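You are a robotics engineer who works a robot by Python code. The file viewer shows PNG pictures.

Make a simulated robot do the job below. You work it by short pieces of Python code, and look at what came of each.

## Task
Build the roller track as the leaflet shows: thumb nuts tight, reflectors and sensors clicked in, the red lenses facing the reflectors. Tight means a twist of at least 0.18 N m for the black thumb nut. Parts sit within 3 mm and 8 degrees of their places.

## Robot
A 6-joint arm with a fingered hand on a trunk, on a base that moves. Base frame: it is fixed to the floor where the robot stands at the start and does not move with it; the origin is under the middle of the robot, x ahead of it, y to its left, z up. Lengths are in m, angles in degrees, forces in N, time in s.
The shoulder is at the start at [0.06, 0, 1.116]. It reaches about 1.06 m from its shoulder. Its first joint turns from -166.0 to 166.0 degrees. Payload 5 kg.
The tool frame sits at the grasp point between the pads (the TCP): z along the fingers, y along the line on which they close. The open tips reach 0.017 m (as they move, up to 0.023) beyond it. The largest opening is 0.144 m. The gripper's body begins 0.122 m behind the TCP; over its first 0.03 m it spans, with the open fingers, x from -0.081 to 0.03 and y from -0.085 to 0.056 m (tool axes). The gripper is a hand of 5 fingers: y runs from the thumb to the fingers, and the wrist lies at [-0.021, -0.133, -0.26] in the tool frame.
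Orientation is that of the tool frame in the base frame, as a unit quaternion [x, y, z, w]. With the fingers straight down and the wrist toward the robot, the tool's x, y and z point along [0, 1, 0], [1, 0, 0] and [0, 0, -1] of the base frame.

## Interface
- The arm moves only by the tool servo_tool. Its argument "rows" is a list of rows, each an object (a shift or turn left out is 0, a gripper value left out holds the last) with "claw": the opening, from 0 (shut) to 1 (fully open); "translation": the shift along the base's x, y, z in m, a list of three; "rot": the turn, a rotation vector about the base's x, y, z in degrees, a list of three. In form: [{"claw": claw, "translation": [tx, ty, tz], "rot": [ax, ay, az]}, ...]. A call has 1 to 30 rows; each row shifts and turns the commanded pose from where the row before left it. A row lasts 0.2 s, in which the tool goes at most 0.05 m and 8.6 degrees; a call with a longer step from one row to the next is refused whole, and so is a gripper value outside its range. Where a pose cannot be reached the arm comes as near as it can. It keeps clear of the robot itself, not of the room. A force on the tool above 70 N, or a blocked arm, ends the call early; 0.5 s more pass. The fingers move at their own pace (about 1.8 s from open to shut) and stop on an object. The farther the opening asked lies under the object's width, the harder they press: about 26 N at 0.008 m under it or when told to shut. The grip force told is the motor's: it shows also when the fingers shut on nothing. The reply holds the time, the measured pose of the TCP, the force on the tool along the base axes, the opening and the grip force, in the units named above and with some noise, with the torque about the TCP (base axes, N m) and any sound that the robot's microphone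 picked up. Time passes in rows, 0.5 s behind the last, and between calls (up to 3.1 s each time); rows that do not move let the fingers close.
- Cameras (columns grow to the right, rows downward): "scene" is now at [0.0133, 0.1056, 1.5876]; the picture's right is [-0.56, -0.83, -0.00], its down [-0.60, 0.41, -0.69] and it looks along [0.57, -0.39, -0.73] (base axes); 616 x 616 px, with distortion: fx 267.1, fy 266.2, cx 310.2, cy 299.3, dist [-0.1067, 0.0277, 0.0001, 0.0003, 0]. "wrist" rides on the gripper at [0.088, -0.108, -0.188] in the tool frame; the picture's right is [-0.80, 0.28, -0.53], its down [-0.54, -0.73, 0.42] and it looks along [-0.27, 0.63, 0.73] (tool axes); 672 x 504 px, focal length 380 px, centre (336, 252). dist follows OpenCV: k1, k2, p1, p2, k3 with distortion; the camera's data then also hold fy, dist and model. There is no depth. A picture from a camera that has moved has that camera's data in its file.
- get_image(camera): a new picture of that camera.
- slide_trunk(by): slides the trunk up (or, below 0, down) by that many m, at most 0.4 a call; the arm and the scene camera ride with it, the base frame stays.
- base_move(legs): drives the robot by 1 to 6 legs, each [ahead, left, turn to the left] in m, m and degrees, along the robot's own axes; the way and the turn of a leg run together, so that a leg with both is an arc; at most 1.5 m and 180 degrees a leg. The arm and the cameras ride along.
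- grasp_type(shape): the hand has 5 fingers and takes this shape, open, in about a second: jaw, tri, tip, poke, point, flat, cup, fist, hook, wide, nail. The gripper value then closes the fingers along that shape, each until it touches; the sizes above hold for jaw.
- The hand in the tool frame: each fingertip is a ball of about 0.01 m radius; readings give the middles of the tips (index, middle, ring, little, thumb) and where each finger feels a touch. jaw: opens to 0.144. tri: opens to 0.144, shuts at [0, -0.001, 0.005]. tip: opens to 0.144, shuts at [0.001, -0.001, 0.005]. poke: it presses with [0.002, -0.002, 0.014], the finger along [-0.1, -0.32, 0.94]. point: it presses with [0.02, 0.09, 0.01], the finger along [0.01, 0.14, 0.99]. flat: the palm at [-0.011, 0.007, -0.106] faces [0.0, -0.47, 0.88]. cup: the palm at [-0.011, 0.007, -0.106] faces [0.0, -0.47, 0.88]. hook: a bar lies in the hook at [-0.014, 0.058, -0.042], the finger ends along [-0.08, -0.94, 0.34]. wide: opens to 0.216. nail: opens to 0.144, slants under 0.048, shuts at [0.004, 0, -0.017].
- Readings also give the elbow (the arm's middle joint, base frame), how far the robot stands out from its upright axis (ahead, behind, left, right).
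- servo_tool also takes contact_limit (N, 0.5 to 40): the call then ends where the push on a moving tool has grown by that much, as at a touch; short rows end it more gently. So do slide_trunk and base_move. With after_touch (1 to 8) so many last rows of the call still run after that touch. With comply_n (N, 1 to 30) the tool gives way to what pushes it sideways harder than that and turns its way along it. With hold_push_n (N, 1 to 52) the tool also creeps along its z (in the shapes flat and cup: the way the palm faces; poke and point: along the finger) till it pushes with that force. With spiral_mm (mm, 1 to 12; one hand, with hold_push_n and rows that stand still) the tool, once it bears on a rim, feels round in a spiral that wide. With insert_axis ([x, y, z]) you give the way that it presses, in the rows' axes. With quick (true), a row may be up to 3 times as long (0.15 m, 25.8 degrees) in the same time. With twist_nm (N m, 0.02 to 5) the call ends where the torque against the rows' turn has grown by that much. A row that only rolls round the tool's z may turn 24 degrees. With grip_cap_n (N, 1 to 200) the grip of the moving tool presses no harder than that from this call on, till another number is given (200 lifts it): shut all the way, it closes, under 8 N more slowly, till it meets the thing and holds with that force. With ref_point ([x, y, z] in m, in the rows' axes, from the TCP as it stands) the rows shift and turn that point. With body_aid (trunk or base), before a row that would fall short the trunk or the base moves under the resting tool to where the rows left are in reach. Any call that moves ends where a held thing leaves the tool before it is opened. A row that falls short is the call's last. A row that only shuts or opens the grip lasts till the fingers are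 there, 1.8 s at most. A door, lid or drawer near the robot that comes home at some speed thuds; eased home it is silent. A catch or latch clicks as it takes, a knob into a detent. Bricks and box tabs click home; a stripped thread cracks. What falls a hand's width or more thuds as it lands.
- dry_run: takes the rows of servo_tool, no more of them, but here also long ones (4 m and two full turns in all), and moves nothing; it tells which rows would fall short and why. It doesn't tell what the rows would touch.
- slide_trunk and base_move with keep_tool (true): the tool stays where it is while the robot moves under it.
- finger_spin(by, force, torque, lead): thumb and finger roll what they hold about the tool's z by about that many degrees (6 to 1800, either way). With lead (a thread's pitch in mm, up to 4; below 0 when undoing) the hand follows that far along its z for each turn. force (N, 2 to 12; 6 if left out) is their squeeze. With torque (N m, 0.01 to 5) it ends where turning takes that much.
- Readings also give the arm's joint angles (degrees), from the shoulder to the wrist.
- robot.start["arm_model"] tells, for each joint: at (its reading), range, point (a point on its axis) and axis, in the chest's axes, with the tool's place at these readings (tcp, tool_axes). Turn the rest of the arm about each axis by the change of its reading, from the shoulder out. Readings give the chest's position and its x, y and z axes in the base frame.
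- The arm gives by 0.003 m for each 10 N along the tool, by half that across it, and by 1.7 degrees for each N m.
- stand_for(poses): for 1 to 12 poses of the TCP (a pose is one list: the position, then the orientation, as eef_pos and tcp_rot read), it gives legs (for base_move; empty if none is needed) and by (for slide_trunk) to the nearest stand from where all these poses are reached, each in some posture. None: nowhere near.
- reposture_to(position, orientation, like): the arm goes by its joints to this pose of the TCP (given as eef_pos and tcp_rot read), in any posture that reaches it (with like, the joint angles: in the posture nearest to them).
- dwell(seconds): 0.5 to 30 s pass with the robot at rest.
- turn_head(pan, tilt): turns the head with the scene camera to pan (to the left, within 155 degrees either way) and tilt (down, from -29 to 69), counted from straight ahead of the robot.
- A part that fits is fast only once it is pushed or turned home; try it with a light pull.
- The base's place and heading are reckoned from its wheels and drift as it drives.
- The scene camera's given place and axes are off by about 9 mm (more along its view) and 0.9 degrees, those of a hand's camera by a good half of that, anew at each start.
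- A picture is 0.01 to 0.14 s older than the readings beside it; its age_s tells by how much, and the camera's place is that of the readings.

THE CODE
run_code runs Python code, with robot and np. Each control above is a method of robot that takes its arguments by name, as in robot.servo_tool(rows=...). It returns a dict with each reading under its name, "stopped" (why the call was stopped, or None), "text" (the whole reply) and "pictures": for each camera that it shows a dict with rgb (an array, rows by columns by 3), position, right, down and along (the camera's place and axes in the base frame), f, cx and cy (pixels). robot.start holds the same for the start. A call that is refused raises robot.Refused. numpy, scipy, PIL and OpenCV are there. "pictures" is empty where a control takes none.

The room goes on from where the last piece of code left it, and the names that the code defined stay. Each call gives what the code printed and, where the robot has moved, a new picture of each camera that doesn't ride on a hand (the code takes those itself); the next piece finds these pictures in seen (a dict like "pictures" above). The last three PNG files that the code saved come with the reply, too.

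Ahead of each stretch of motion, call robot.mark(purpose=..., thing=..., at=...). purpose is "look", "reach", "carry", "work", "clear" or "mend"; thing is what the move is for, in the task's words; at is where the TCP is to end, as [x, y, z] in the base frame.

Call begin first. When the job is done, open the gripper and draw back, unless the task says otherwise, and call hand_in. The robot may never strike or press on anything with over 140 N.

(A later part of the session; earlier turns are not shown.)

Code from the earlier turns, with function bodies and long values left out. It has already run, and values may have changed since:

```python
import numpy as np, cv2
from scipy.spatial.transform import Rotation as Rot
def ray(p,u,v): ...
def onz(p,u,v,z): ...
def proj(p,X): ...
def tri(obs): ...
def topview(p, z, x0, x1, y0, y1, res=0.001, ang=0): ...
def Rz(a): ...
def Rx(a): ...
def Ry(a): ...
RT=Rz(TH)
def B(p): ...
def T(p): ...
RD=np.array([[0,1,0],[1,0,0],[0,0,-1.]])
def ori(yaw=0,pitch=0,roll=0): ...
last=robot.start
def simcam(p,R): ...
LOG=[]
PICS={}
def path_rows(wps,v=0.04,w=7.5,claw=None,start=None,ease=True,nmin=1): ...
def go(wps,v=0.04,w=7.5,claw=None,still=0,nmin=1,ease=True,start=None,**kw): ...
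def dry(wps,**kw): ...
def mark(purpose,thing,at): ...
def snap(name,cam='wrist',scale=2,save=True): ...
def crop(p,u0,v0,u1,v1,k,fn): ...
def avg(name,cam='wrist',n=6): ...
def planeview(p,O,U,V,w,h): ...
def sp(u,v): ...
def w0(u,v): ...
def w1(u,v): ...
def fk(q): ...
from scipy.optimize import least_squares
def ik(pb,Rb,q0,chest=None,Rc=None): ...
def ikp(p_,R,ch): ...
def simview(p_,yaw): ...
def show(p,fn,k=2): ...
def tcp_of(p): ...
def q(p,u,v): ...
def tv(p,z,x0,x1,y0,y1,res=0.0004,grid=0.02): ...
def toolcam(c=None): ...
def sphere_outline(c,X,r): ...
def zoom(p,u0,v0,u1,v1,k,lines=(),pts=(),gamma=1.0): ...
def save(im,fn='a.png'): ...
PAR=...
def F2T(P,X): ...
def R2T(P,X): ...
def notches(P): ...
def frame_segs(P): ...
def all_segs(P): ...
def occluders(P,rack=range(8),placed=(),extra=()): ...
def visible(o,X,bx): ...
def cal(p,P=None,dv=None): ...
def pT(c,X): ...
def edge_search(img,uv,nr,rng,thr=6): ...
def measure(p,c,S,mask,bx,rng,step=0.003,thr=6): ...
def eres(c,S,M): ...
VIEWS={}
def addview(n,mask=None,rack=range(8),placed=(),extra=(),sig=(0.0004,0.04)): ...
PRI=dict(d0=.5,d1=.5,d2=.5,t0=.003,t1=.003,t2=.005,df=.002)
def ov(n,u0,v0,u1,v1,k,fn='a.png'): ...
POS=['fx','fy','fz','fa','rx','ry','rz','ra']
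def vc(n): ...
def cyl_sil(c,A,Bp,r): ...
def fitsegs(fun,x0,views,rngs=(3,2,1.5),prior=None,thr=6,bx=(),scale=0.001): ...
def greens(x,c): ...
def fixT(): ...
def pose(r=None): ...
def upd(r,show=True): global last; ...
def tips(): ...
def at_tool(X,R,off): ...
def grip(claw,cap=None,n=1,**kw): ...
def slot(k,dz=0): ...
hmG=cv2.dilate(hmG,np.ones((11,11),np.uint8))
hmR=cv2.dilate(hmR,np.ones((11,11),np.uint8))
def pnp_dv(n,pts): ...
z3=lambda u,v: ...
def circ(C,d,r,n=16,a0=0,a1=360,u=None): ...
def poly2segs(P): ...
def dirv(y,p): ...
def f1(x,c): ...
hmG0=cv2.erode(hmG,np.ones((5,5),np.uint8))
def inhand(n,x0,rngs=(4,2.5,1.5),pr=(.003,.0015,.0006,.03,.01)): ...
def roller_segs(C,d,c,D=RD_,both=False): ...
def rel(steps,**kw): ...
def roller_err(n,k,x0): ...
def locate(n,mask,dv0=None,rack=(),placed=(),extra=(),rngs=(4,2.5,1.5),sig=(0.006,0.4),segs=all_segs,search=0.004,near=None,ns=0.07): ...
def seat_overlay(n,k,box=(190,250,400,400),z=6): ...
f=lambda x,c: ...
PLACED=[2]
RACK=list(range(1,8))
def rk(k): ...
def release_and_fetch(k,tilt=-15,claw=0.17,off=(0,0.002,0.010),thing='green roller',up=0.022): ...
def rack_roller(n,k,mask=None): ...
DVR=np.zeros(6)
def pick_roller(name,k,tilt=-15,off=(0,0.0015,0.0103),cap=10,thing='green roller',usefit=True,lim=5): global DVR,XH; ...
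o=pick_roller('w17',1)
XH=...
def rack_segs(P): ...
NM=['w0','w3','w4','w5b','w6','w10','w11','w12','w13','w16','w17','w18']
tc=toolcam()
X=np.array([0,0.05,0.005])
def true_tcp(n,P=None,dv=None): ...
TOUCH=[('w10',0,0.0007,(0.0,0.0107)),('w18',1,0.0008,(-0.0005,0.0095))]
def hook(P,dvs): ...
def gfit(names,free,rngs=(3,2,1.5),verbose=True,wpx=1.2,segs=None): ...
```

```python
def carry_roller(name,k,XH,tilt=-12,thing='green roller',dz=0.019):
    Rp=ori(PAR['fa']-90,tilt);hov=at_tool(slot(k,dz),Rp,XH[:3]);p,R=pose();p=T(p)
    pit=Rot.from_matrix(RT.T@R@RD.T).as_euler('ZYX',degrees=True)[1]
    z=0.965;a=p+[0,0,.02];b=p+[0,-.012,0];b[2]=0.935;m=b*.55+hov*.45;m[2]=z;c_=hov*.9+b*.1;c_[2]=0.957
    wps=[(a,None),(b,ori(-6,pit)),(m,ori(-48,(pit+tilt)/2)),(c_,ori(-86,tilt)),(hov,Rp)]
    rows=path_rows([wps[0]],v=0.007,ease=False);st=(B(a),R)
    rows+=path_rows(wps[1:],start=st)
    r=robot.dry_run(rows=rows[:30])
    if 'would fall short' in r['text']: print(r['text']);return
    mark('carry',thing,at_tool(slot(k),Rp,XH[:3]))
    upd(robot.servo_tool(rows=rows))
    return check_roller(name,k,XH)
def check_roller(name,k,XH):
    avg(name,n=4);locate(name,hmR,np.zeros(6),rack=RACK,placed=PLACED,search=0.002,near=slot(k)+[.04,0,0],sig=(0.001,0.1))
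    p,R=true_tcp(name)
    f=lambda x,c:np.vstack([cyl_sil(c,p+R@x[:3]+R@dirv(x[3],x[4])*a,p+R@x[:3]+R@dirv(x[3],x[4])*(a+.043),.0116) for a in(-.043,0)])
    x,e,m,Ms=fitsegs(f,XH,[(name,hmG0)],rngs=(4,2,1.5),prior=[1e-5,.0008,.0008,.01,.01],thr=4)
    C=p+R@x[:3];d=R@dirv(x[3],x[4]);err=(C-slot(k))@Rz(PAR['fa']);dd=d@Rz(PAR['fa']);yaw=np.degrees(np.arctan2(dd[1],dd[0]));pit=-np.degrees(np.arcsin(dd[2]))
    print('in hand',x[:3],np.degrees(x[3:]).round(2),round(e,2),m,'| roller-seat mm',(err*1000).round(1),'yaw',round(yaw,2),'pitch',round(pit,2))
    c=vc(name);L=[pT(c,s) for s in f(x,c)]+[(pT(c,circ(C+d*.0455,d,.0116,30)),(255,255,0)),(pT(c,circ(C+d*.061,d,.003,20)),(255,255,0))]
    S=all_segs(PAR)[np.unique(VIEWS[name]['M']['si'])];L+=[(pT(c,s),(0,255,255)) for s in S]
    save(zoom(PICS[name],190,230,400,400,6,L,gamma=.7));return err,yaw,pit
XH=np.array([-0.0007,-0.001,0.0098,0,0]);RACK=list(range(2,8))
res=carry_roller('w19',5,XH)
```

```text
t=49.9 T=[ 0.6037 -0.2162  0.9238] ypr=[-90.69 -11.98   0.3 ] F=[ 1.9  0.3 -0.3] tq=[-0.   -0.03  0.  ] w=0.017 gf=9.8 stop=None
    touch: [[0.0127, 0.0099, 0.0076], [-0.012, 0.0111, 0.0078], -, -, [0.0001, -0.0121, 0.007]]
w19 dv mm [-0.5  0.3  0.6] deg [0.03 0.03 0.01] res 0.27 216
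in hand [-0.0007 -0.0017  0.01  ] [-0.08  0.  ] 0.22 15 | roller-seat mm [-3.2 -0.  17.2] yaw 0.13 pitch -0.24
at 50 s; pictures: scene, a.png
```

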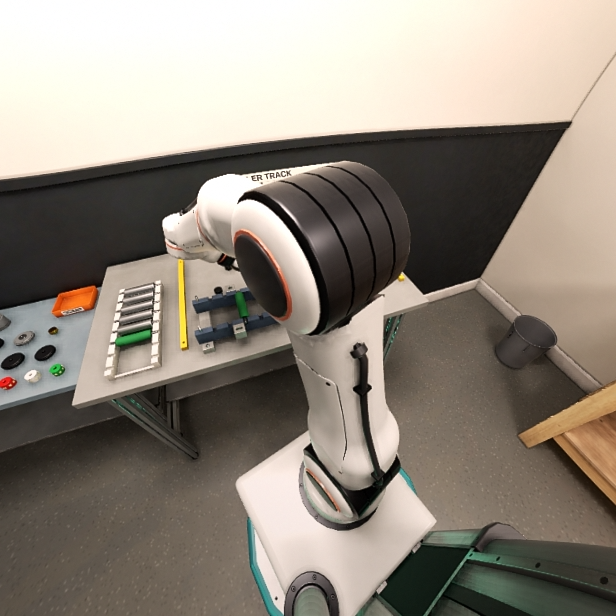

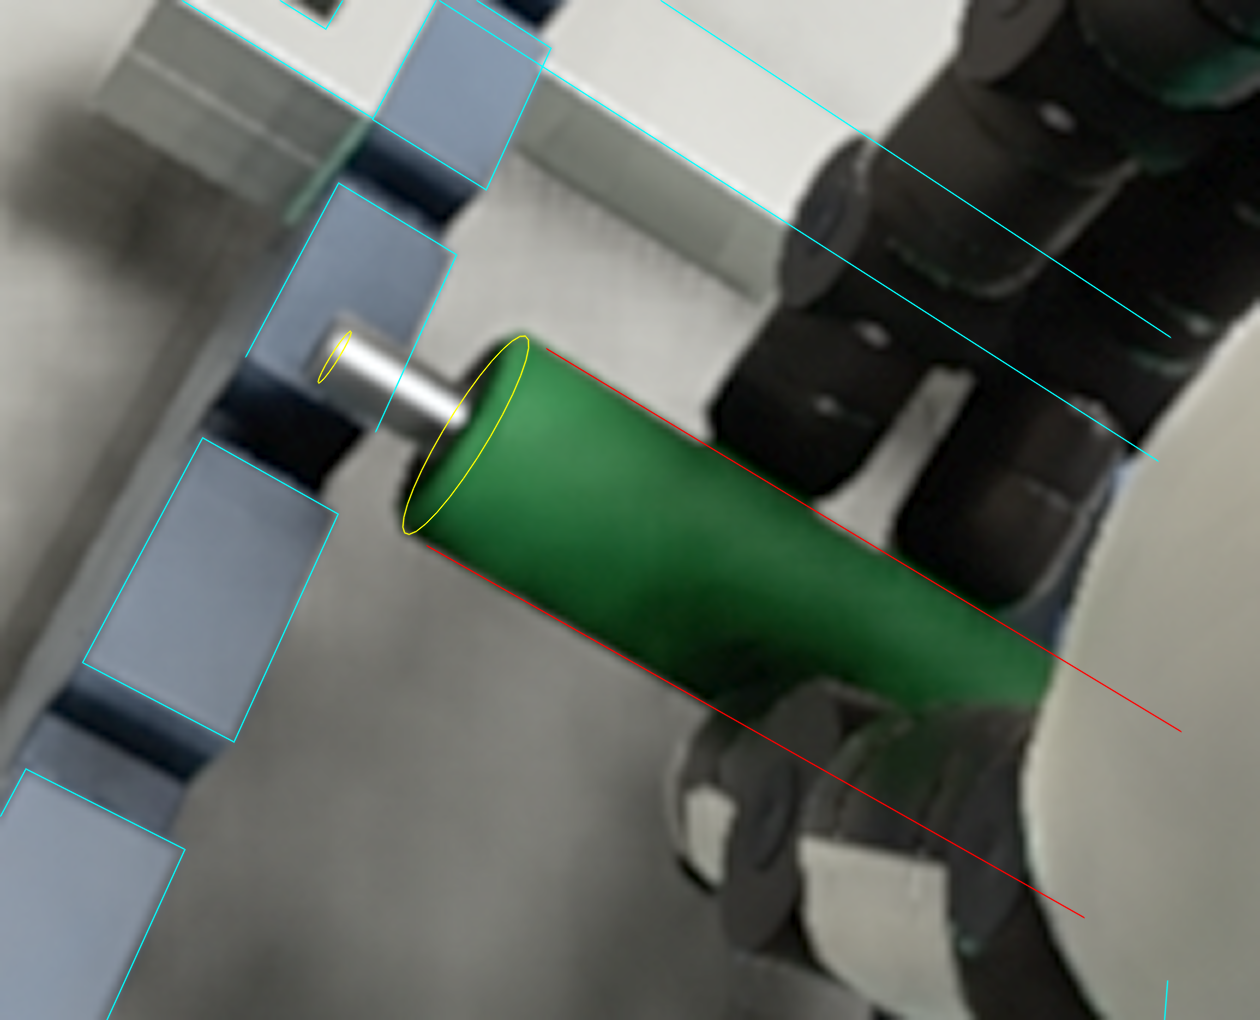

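```python
def seat_roller(name,k,res,bias=(0,0),extra=0.001,lim=4):
    err,yaw,pit=res;c=np.array([-err[0]+bias[0],-err[1]+bias[1],0]);rv=[0,0,-yaw]
    z0=min(0,0.0165-err[2])
    rows=[];p,R=pose()
    rows=path_rows([(T(p)+c+[0,0,z0],Rot.from_rotvec(np.radians(B(rv))).as_matrix()@R)],v=0.004,start=(p,R),ease=False)
    n=int(np.ceil((err[2]+z0+extra)/0.003));rows+=[dict(translation=[0,0,-float((err[2]+z0+extra)/n)])]*n
    upd(robot.servo_tool(rows=rows,contact_limit=lim))
    return seated(name,k)
def seated(name,k):
    avg(name,n=4);locate(name,hmR,np.zeros(6),rack=RACK,placed=PLACED,search=0,near=slot(k)+[.04,0,0],sig=(0.001,0.1))
    def f(x,c):
        C=slot(k)+Rz(PAR['fa'])@np.array([0,x[0],x[1]]);d=Rz(PAR['fa'])@dirv(x[2],x[3])
        return np.vstack([cyl_sil(c,C+d*a,C+d*(a+.043),.0116) for a in(-.043,0)])
    x,e,m,_=fitsegs(f,[0,0,0,0],[(name,hmG0)],rngs=(5,3,1.5),prior=[.001,.004,.01,.05],thr=4)
    p,R=true_tcp(name);print('seat dy,dz mm',(x[:2]*1000).round(1),'yaw,pitch',np.degrees(x[2:]).round(1),round(e,2),m,'seat in tool',(slot(k)-p)@R)
    save(seat_overlay(name,k));return x
seat_roller('w20',5,res,bias=(-.0003,0))
```

```text
t=51.8 T=[ 0.6063 -0.2157  0.9071] ypr=[-90.6  -11.9    0.23] F=[-0.   1.6 -0.4] tq=[0.02 0.   0.  ] w=0.017 gf=9.5 stop=None
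    touch: [[0.0128, 0.0118, 0.0083], [-0.0132, 0.0107, 0.0073], -, -, [-0.0007, -0.0119, 0.0061]]
w20 dv mm [-0.1  0.1 -0. ] deg [ 0.    0.   -0.03] res 0.29 210
seat dy,dz mm [ 0.3 -0.6] yaw,pitch [0.  0.5] 0.17 15 seat in tool [-0.0005 -0.0013  0.01  ]
at 52 s; pictures: scene, a.png
```

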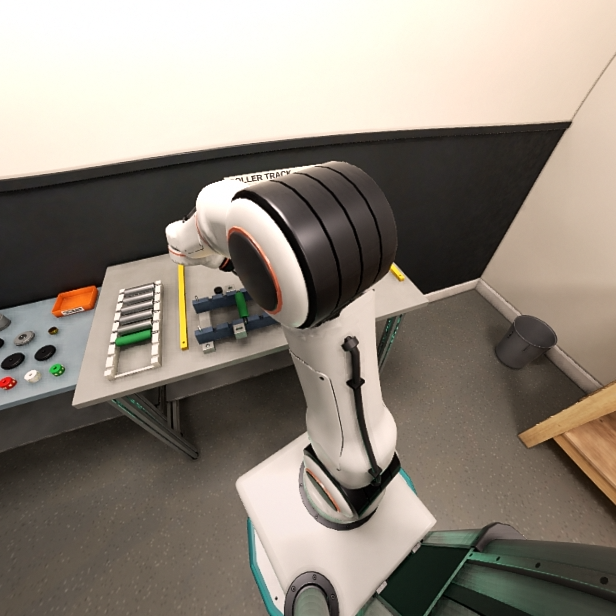

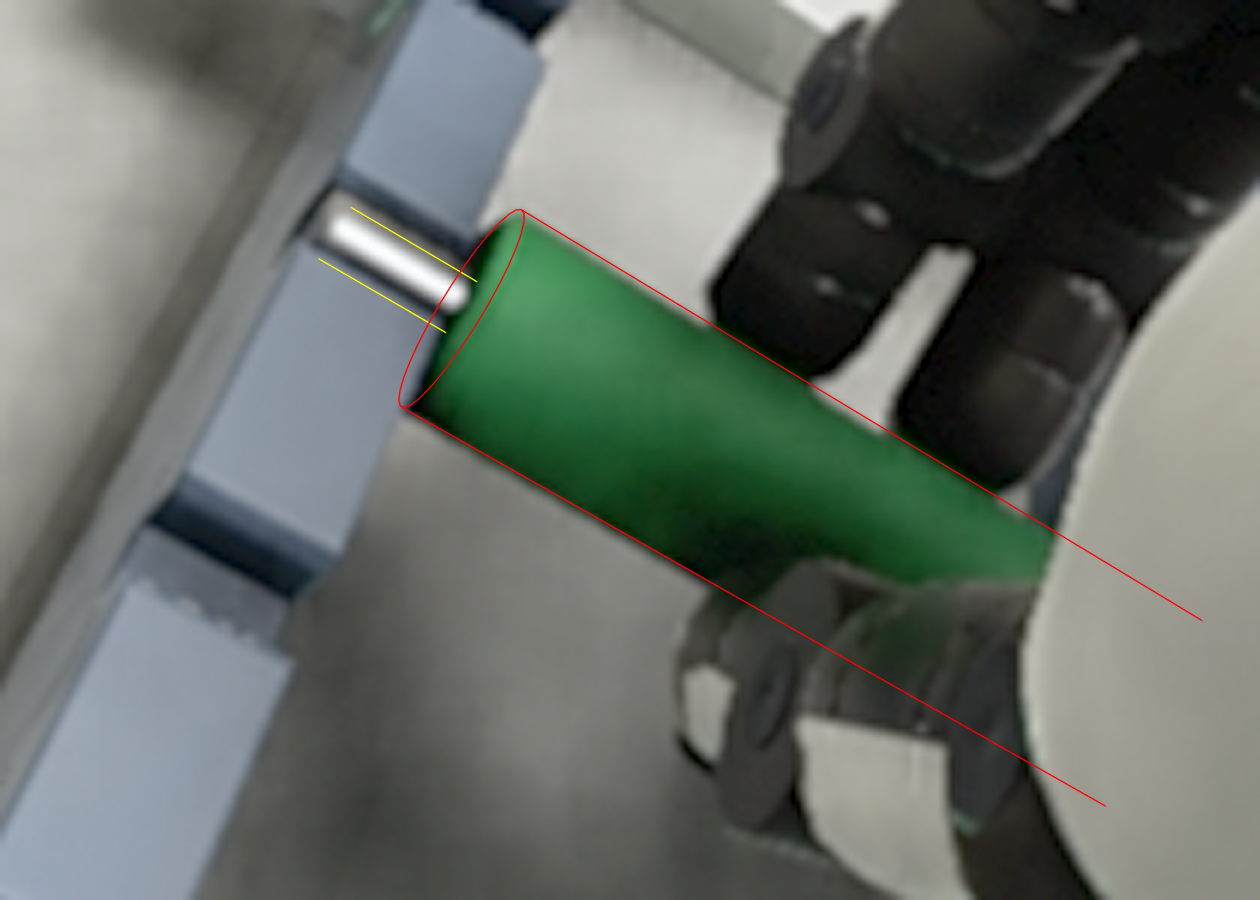

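```python
PLACED=[2,5]
release_and_fetch(2)
avg('w21',n=4)
def take(name,k,thing,cap=10,**kw):
    global XH
    o=pick_roller(name,k,thing=thing,**kw)
    if o[2]>0.0125: print('too high');return False
    grip(0,cap);print(tips())
    n=name+'h';avg(n,n=4);locate(n,hmG,DVR,rack=RACK,placed=PLACED,search=0,near=rk(k)+[0,.03,0],sig=(0.001,0.1))
    p,R=true_tcp(n);XH=np.r_[(rack_roller(n,k)-[0,.0003,0]-p)@R,0,0];print('XH',XH)
    save(zoom(PICS[n],190,230,420,430,5,gamma=.7),'g.png');return True
ok=take('w21',2,'green roller',off=(0,0.001,0.009))
```

```text
t=53.1 T=[ 0.6066 -0.2182  0.9059] ypr=[-90.5  -11.97   0.26] F=[-0.5  0.6 -1.1] tq=[0.   0.02 0.01] w=0.0225 gf=0.0 stop=None
    mean force: [-0.08, -0.15, 0.11]
t=56.8 T=[0.622  0.2073 0.8953] ypr=[ -1.   -15.12  -0.09] F=[ 0.4 -0.5 -0.2] tq=[ 0.01 -0.01 -0.03] w=0.0227 gf=0.0 stop=None
[[ 0.0122  0.0226  0.006 ]
 [-0.0119  0.022   0.0061]
 [ 0.0005 -0.0243  0.0038]]
w21 dv mm [ 0.1 -0.7  0.3] deg [ 0.03 -0.01  0.02] res 0.22 273
roller x in notch mm [1.4] 0.19 18
shift mm [  0.6  -3.1 -23.9] rot [0.06 0.13 0.31]
t=58.5 T=[0.6224 0.2027 0.8731] ypr=[ -0.53 -15.12  -0.1 ] F=[-0.3 -0.4  1.9] tq=[-0.02 -0.06 -0.05] w=0.023 gf=0.1 stop=None
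    touch: [[0.0115, 0.0133, 0.007], [-0.0119, 0.0247, 0.0093], -, -, -]
w21g dv mm [ 0.6  0.7 -0.4] deg [ 0.06 -0.    0.04] res 0.23 259
axis in tool [0.0001 0.0005 0.0099]
t=59.6 T=[0.6223 0.2028 0.8726] ypr=[ -0.52 -15.07  -0.1 ] F=[1.3 0.2 1.2] tq=[-0.   -0.02 -0.04] w=0.0184 gf=9.3 stop=None
    mean force: [0.49, -0.22, 1.94] | touch: [[0.0124, 0.0125, 0.0066], [-0.0125, 0.0135, 0.0061], -, -, [0.0012, -0.0098, 0.0061]]
[[ 0.0122  0.021   0.0059]
 [-0.0127  0.0218  0.0053]
 [-0.0005 -0.0195  0.0041]]
w21h dv mm [ 0.6  0.8 -0.5] deg [ 0.08 -0.02  0.04] res 0.26 260
roller x in notch mm [1.4] 0.28 6
XH [-0.0005  0.0008  0.0094  0.      0.    ]
at 60 s; pictures: scene, g.png
```

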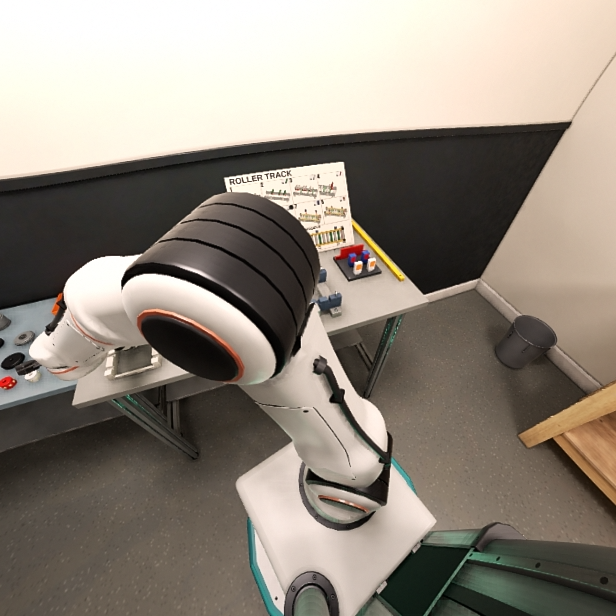

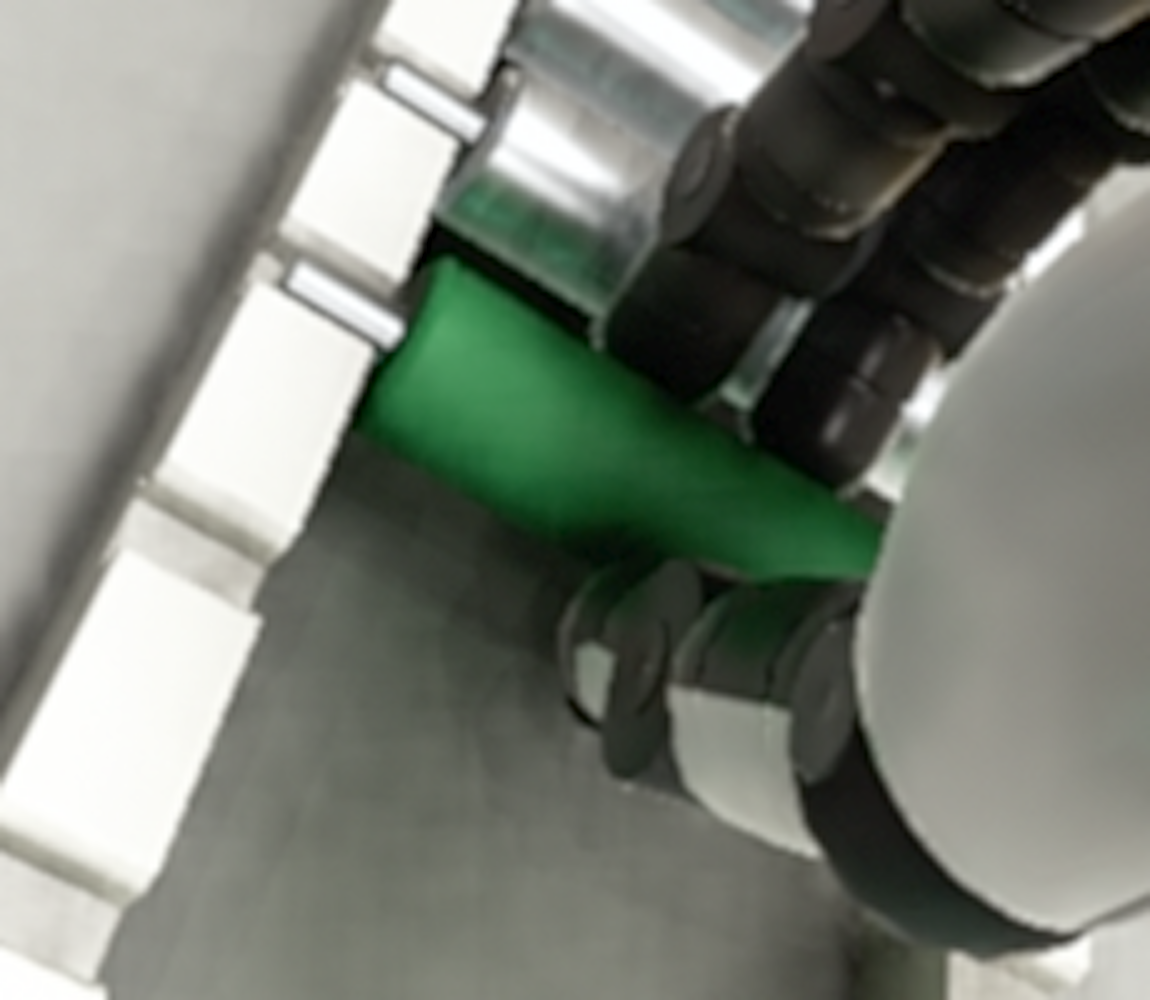

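```python
EST=None
def reading(): return tcp_of(robot.get_image(camera='wrist')['pictures']['wrist'])
def pose(r=None):
    if r is not None: return np.array(r['eef_pos']),Rot.from_quat(r['tcp_rot']).as_matrix()
    return (EST[0].copy(),EST[1].copy()) if EST is not None else reading()
def setest(n):
    global EST
    p,R=true_tcp(n);EST=(B(p),RT@R)
def servo(rows,**kw):
    global EST
    r=robot.servo_tool(rows=rows,**kw)
    free=not r['stopped'] and 'out of reach' not in r['text'] and not any(k in kw for k in('hold_push_n','comply_n','spiral_mm','ref_point'))
    if free and EST is not None:
        p,R=EST
        for row in rows:
            p=p+np.array(row.get('translation',[0,0,0]));R=Rot.from_rotvec(np.radians(row.get('rot',[0,0,0]))).as_matrix()@R
        EST=(p,R)
    else: EST=None
    return upd(r)
def upd(r,show=True):
    global last
    last=r;LOG.append({k:v for k,v in r.items() if k!='pictures'})
    p,R=reading()
    if show:
        e=Rot.from_matrix(RT.T@R@RD.T).as_euler('ZYX',degrees=True)
        print(f"t={r['t']} T={T(p)} ypr={np.round(e,2)} F={T(r['contact_force']).round(1)} tq={T(r['torque']).round(2)} w={r['grip_width']} gf={r['grasp_force']} stop={r['stopped']}")
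        base=('t:','eef_pos','tcp_rot','contact_force','torque','grip_width','grasp_force','shape','fingertips','joint angles','elbow','trunk travel','robot x','stands out','chest','head pan','joints allow','stopped in row')
        ex=[l for l in r['text'].split('\n') if not l.startswith(base)]
        if ex: print('   ',' | '.join(ex))
    return r
def go(wps,v=0.04,w=7.5,claw=None,still=0,nmin=1,ease=True,start=None,**kw):
    rows=path_rows(wps,v,w,claw,nmin=nmin,ease=ease,start=start)+[dict(translation=[0,0,0]) for _ in range(still)]
    while len(rows)>30:
        r=servo(rows[:30],**kw);rows=rows[30:]
        if r['stopped']: return r
    return servo(rows,**kw)
def grip(claw,cap=None,n=1,**kw):
    if cap is not None: kw['grip_cap_n']=cap
    return servo([dict(claw=float(claw))]+[dict(translation=[0,0,0]) for _ in range(n-1)],**kw)
_locate=locate
def locate(n,*a,est=True,**kw):
    dv=_locate(n,*a,**kw)
    if est: setest(n)
    return dv
def carry_roller(name,k,XH,tilt=-12,thing='green roller',dz=0.019):
    Rp=ori(PAR['fa']-90,tilt);hov=at_tool(slot(k,dz),Rp,XH[:3]);p,R=pose();p=T(p)
    pit=Rot.from_matrix(RT.T@R@RD.T).as_euler('ZYX',degrees=True)[1]
    z=0.968;a=p+[0,0,.02];b=p+[0,-.012,0];b[2]=0.94;m=b*.55+hov*.45;m[2]=z;c_=hov*.9+b*.1;c_[2]=0.96
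    wps=[(b,ori(-6,pit)),(m,ori(-48,(pit+tilt)/2)),(c_,ori(-86,tilt)),(hov,Rp)]
    rows=path_rows([(a,None)],v=0.007,ease=False)+path_rows(wps,start=(B(a),R))
    r=robot.dry_run(rows=rows[:30])
    if 'would fall short' in r['text']: print(r['text']);return
    mark('carry',thing,at_tool(slot(k),Rp,XH[:3]))
    servo(rows)
    return check_roller(name,k,XH)
def seat_roller(name,k,res,bias=(0,0),extra=0.0015,lim=4):
    err,yaw,pit=res;c=np.array([-err[0]+bias[0],-err[1]+bias[1],0]);rv=[0,0,-yaw]
    z0=min(0,0.0165-err[2]);p,R=pose()
    rows=path_rows([(T(p)+c+[0,0,z0],Rot.from_rotvec(np.radians(B(rv))).as_matrix()@R)],v=0.004,start=(p,R),ease=False)
    n=int(np.ceil((err[2]+z0+extra)/0.003));rows+=[dict(translation=[0,0,-float((err[2]+z0+extra)/n)])]*n
    servo(rows,contact_limit=lim)
    return seated(name,k)
setest('w21h');RACK=list(range(3,8))
res=carry_roller('w22',7,XH)
```

```text
t=63.9 T=[ 0.6016 -0.2965  0.9246] ypr=[-90.82 -11.58   0.29] F=[ 0.4 -0.2 -0.9] tq=[0.01 0.   0.01] w=0.0185 gf=9.8 stop=None
    touch: [[0.0118, 0.0127, 0.0074], [-0.0126, 0.0129, 0.0072], -, -, [0.0, -0.0104, 0.0062]]
w22 dv mm [ 0.7  0.8 -0. ] deg [ 0.02 -0.03  0.03] res 0.31 179
in hand [-0.0005  0.0002  0.0096] [-0.16  0.04] 0.21 16 | roller-seat mm [-2.6 -1.6 18.1] yaw 0.09 pitch -0.23
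at 64 s; pictures: scene, a.png
```

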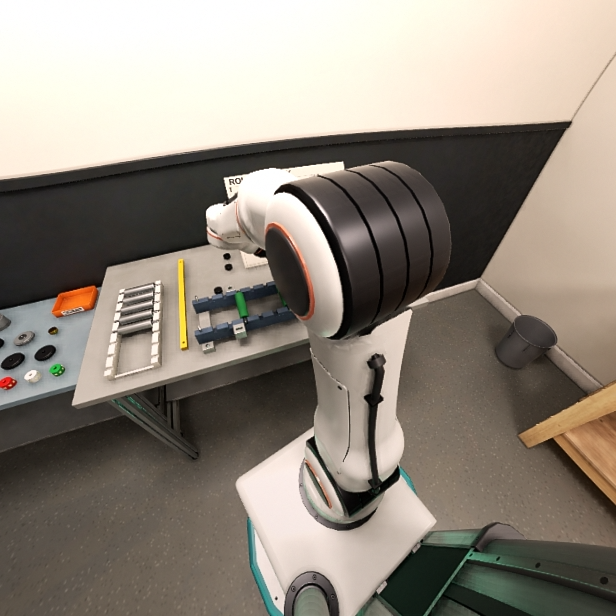

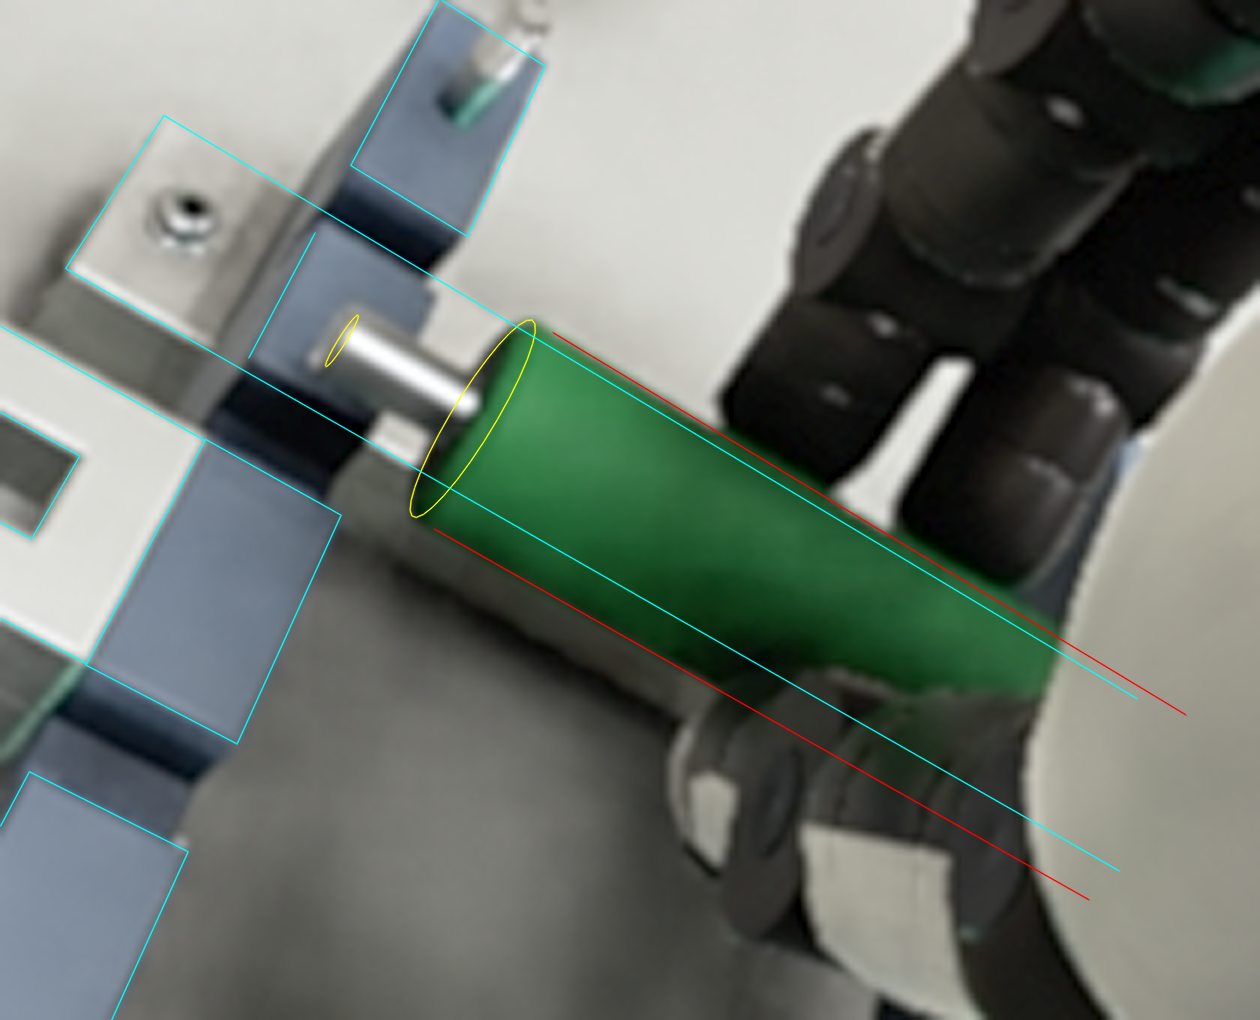

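```python
x=seat_roller('w23',7,res,bias=(0,0))
```

```text
t=65.8 T=[ 0.6074 -0.2939  0.9049] ypr=[-90.67 -11.77   0.27] F=[-1.1 -0.6  0.8] tq=[0.   0.   0.03] w=0.0195 gf=9.9 stop=None
    touch: [[0.012, 0.0128, 0.0066], [-0.0135, 0.0126, 0.0063], -, -, [0.0009, -0.0103, 0.0065]]
w23 dv mm [-0.9  0.5  0.6] deg [-0.01  0.01 -0.03] res 0.39 174
seat dy,dz mm [ 0.3 -1. ] yaw,pitch [ 0.1 -0.1] 0.2 14 seat in tool [-0.0017  0.0012  0.0089]
at 66 s; pictures: scene, a.png
```

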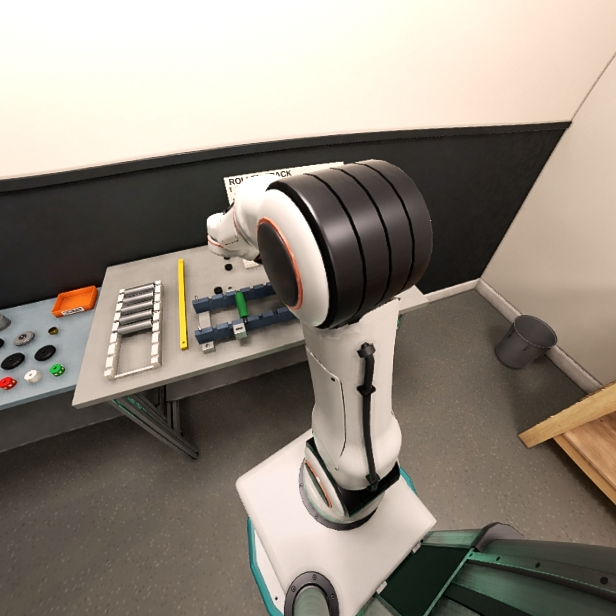

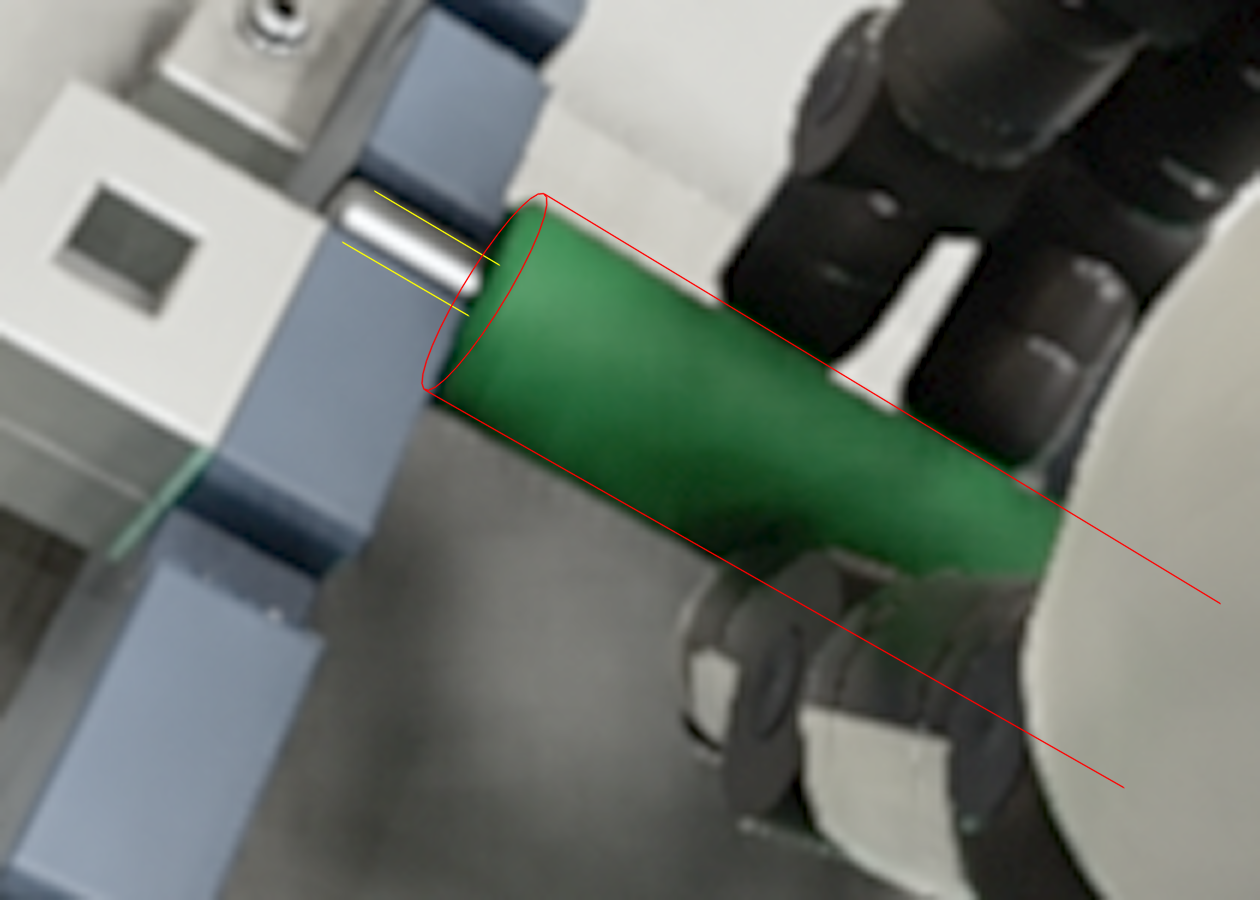

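```python
PLACED=[2,5,7]
def release_and_fetch(k,tilt=-15,claw=0.17,off=(0,0.001,0.009),thing='steel roller',up=0.022,prev='roller',opened=False):
    p,R=pose();p=T(p);mark('clear',prev,p+[0,0,.03])
    if not opened: grip(claw)
    pit=Rot.from_matrix(RT.T@R@RD.T).as_euler('ZYX',degrees=True)[1]
    Rg=ori(PAR['ra'],tilt);pg=at_tool(rk(k),Rg,off);hov=pg+[0,-.002,up]
    a=p+[0,0,.025];a[2]=max(a[2],0.94);m=(p+hov)/2;m[2]=0.965;b=hov+[0,-.02,0];b[2]=0.94
    wps=[(a,None),(m,ori(-45,(tilt+pit)/2)),(b,ori(-4,tilt)),(hov,Rg)]
    r=robot.dry_run(rows=path_rows(wps)[:30])
    if 'would fall short' in r['text']: print(r['text']);return
    mark('reach',thing,pg);go(wps,claw=claw if opened else None);print(tips())
release_and_fetch(3,prev='green roller')
avg('w24',n=4)
locate('w24',hmG,np.zeros(6),rack=RACK,placed=PLACED,search=0.002,near=R2T(PAR,(3*.04,.03,0)),sig=(0.001,0.1))
C=rack_roller('w24',3);c=vc('w24');d=Rz(PAR['ra'])@[0,1,0]
save(zoom(PICS['w24'],190,230,420,430,5,[pT(c,s) for s in cyl_sil(c,C-d*.046,C+d*.046,.0116)]+[pT(c,circ(C+d*.046,d,.0116,30))],gamma=.8))
```

```text
t=66.9 T=[ 0.6065 -0.2934  0.9039] ypr=[-90.77 -11.77   0.33] F=[-0.5 -0.1 -0.3] tq=[-0.01  0.01 -0.06] w=0.0222 gf=0.0 stop=None
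    mean force: [-0.1, -0.27, 0.37] | touch: [-, [-0.0129, 0.0126, 0.0073], -, -, -]
t=71.2 T=[0.663 0.203 0.892] ypr=[ -1.19 -15.03  -0.18] F=[-0.  -0.2  0.1] tq=[-0.01 -0.    0.01] w=0.0236 gf=0.0 stop=None
[[ 0.0125  0.0229  0.0068]
 [-0.0134  0.0216  0.0052]
 [ 0.0004 -0.0233  0.0044]]
w24 dv mm [ 0.5 -1.3 -0. ] deg [-0.02 -0.    0.01] res 0.22 262
roller x in notch mm [1.7] 0.28 24
at 71 s; pictures: scene, a.png
```

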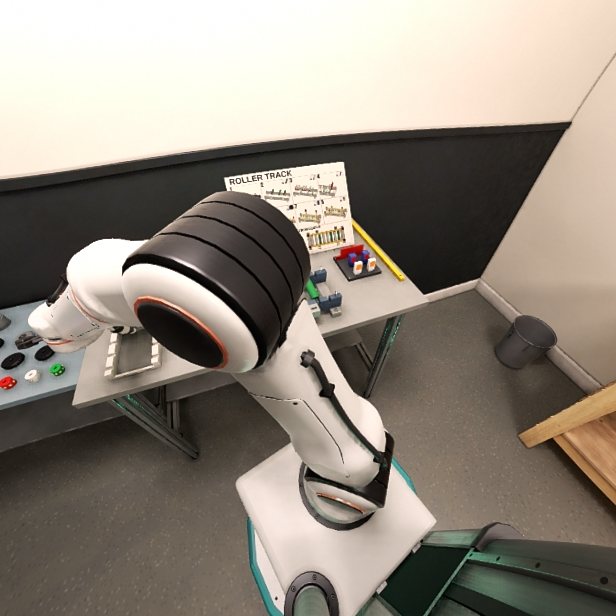

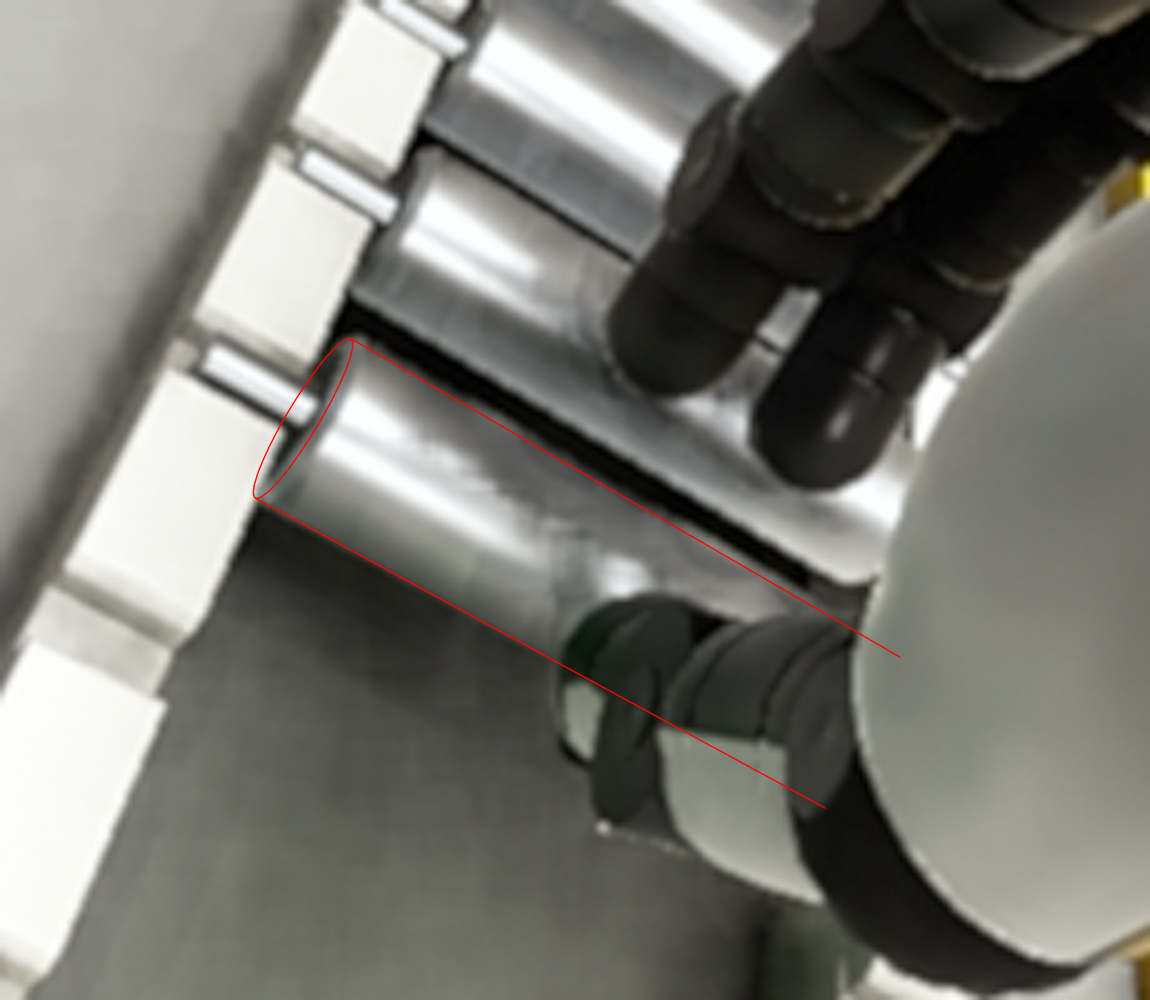

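```python
def carry_roller(name,k,XH,tilt=-12,thing='steel roller',dz=0.019):
    Rp=ori(PAR['fa']-90,tilt);hov=at_tool(slot(k,dz),Rp,XH[:3])+[0.002,0.0005,0.001];p,R=pose();p=T(p)
    pit=Rot.from_matrix(RT.T@R@RD.T).as_euler('ZYX',degrees=True)[1]
    z=0.968;a=p+[0,0,.02];b=p+[0,-.012,0];b[2]=0.94;m=b*.55+hov*.45;m[2]=z;c_=hov*.9+b*.1;c_[2]=0.96
    wps=[(b,ori(-6,pit)),(m,ori(-48,(pit+tilt)/2)),(c_,ori(-86,tilt)),(hov,Rp)]
    rows=path_rows([(a,None)],v=0.007,ease=False)+path_rows(wps,start=(B(a),R))
    r=robot.dry_run(rows=rows[:30])
    if 'would fall short' in r['text']: print(r['text']);return
    mark('carry',thing,at_tool(slot(k),Rp,XH[:3]))
    servo(rows)
    return check_roller(name,k,XH)
ok=take('w24',3,'steel roller',cap=12,off=(0,0.001,0.0085))
```

```text
w24 dv mm [ 0.5 -1.5 -0. ] deg [0.02 0.   0.03] res 0.25 263
roller x in notch mm [1.7] 0.28 24
shift mm [ -0.3   1.5 -20.8] rot [0.16 0.02 0.51]
t=72.9 T=[0.6629 0.2024 0.8726] ypr=[ -0.63 -15.08  -0.23] F=[0.  0.6 1.6] tq=[-0.01 -0.05 -0.03] w=0.0242 gf=0.1 stop=None
    touch: [[0.0095, 0.0274, 0.0102], [-0.012, 0.0239, 0.0089], -, -, -]
w24g dv mm [ 0.8  0.1 -0.1] deg [ 0.05 -0.    0.01] res 0.26 239
axis in tool [0.0005 0.0002 0.0096]
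t=74.0 T=[0.6629 0.2025 0.872 ] ypr=[ -0.68 -15.01  -0.2 ] F=[-0.1  0.6 -0.3] tq=[0.03 0.01 0.01] w=0.0203 gf=11.9 stop=None
    mean force: [-0.01, 0.06, 1.17] | touch: [[0.0124, 0.0115, 0.0061], [-0.012, 0.013, 0.0062], -, -, [-0.0004, -0.0114, 0.005]]
[[ 0.0109  0.0198  0.0063]
 [-0.0115  0.0206  0.0047]
 [-0.0004 -0.0183  0.0045]]
w24h dv mm [ 0.7 -0.   0.1] deg [ 0.08 -0.01  0.03] res 0.26 244
roller x in notch mm [0.8] 0.3 14
XH [ 0.0002 -0.0005  0.009   0.      0.    ]
at 74 s; pictures: scene, g.png
```

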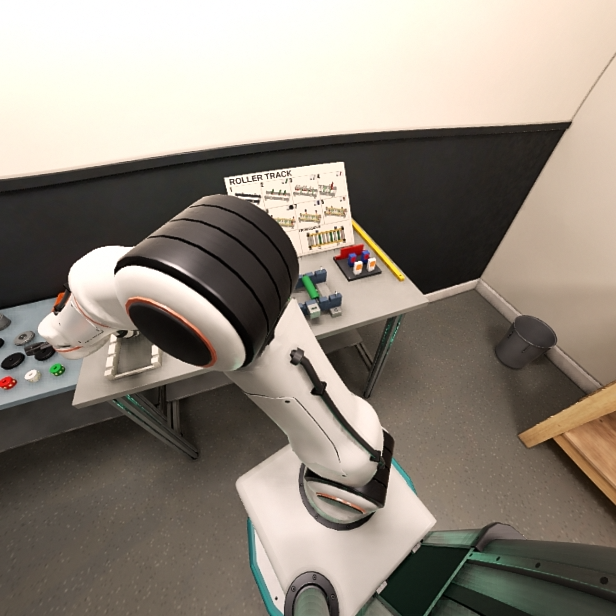

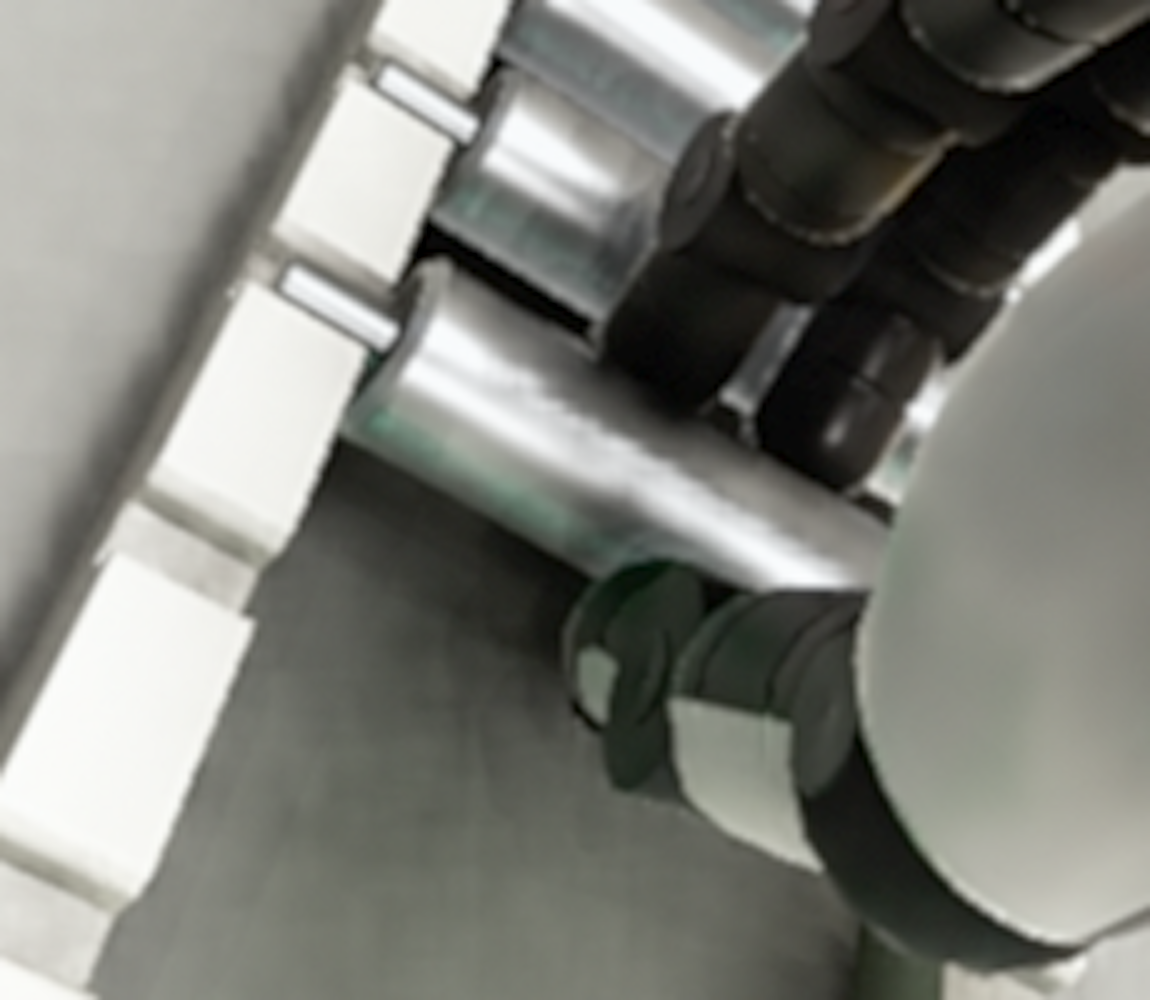

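```python
RACK=list(range(4,8))
res=carry_roller('w25',1,XH,tilt=-16)
```

```text
t=78.1 T=[ 0.6082 -0.0554  0.9258] ypr=[-90.23 -15.89  -0.03] F=[-0.4  0.4 -0.8] tq=[ 0.03  0.02 -0.01] w=0.0188 gf=11.7 stop=None
    touch: [[0.0119, 0.0115, 0.0069], [-0.0115, 0.0117, 0.0065], -, -, [0.0006, -0.0105, 0.0059]]
w25 dv mm [-0.4  0.8 -0.2] deg [0.06 0.03 0.  ] res 0.32 342
in hand [ 0.0002 -0.0003  0.0089] [ 0.08 -0.05] 0.12 7 | roller-seat mm [ 0.4 -0.2 19.8] yaw 0.38 pitch -0.01
at 78 s; pictures: scene, a.png
```

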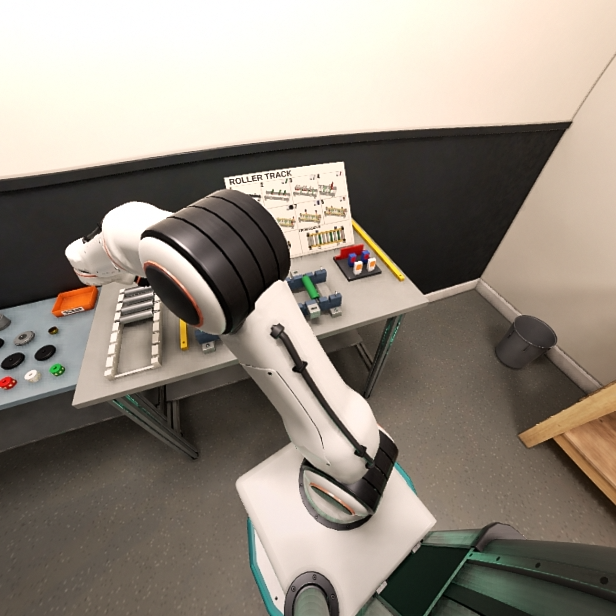

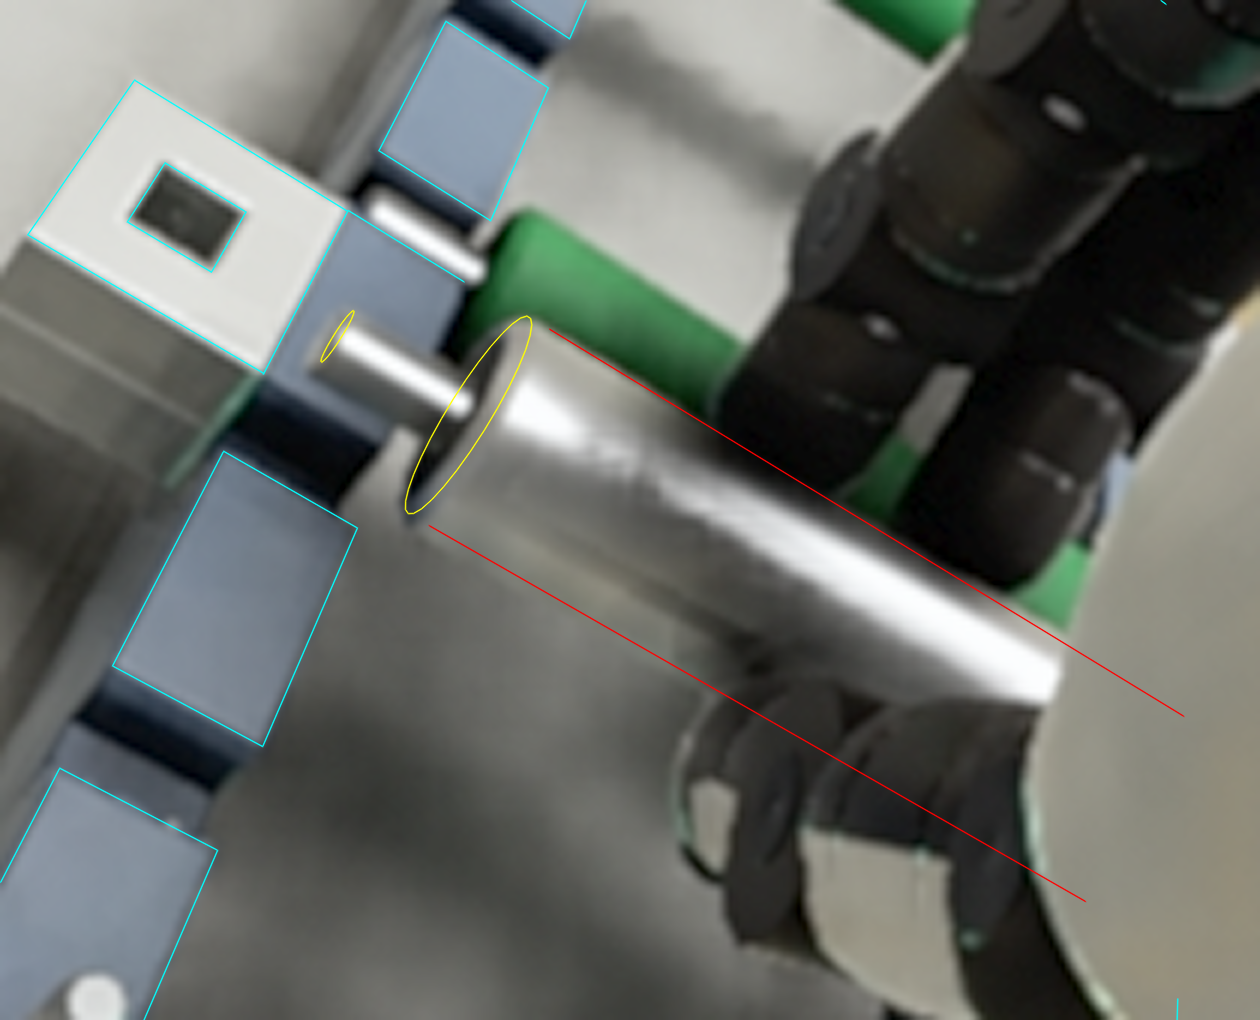

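```python
x=seat_roller('w26',1,res,bias=(0,-0.0003),extra=0.001)
```

```text
t=79.9 T=[ 0.6071 -0.0551  0.9059] ypr=[-90.67 -15.95  -0.23] F=[ 0.2  1.4 -1.7] tq=[-0.01 -0.01 -0.02] w=0.0188 gf=12.1 stop=None
    touch: [[0.0122, 0.0114, 0.007], [-0.0124, 0.0119, 0.0053], -, -, [0.001, -0.0111, 0.0056]]
w26 dv mm [-0.3  0.6  0.5] deg [ 0.03  0.01 -0.  ] res 0.36 356
seat dy,dz mm [ 0.4 -0. ] yaw,pitch [0.  0.6] 0.41 15 seat in tool [ 0.0009 -0.0007  0.0094]
at 80 s; pictures: scene, a.png
```

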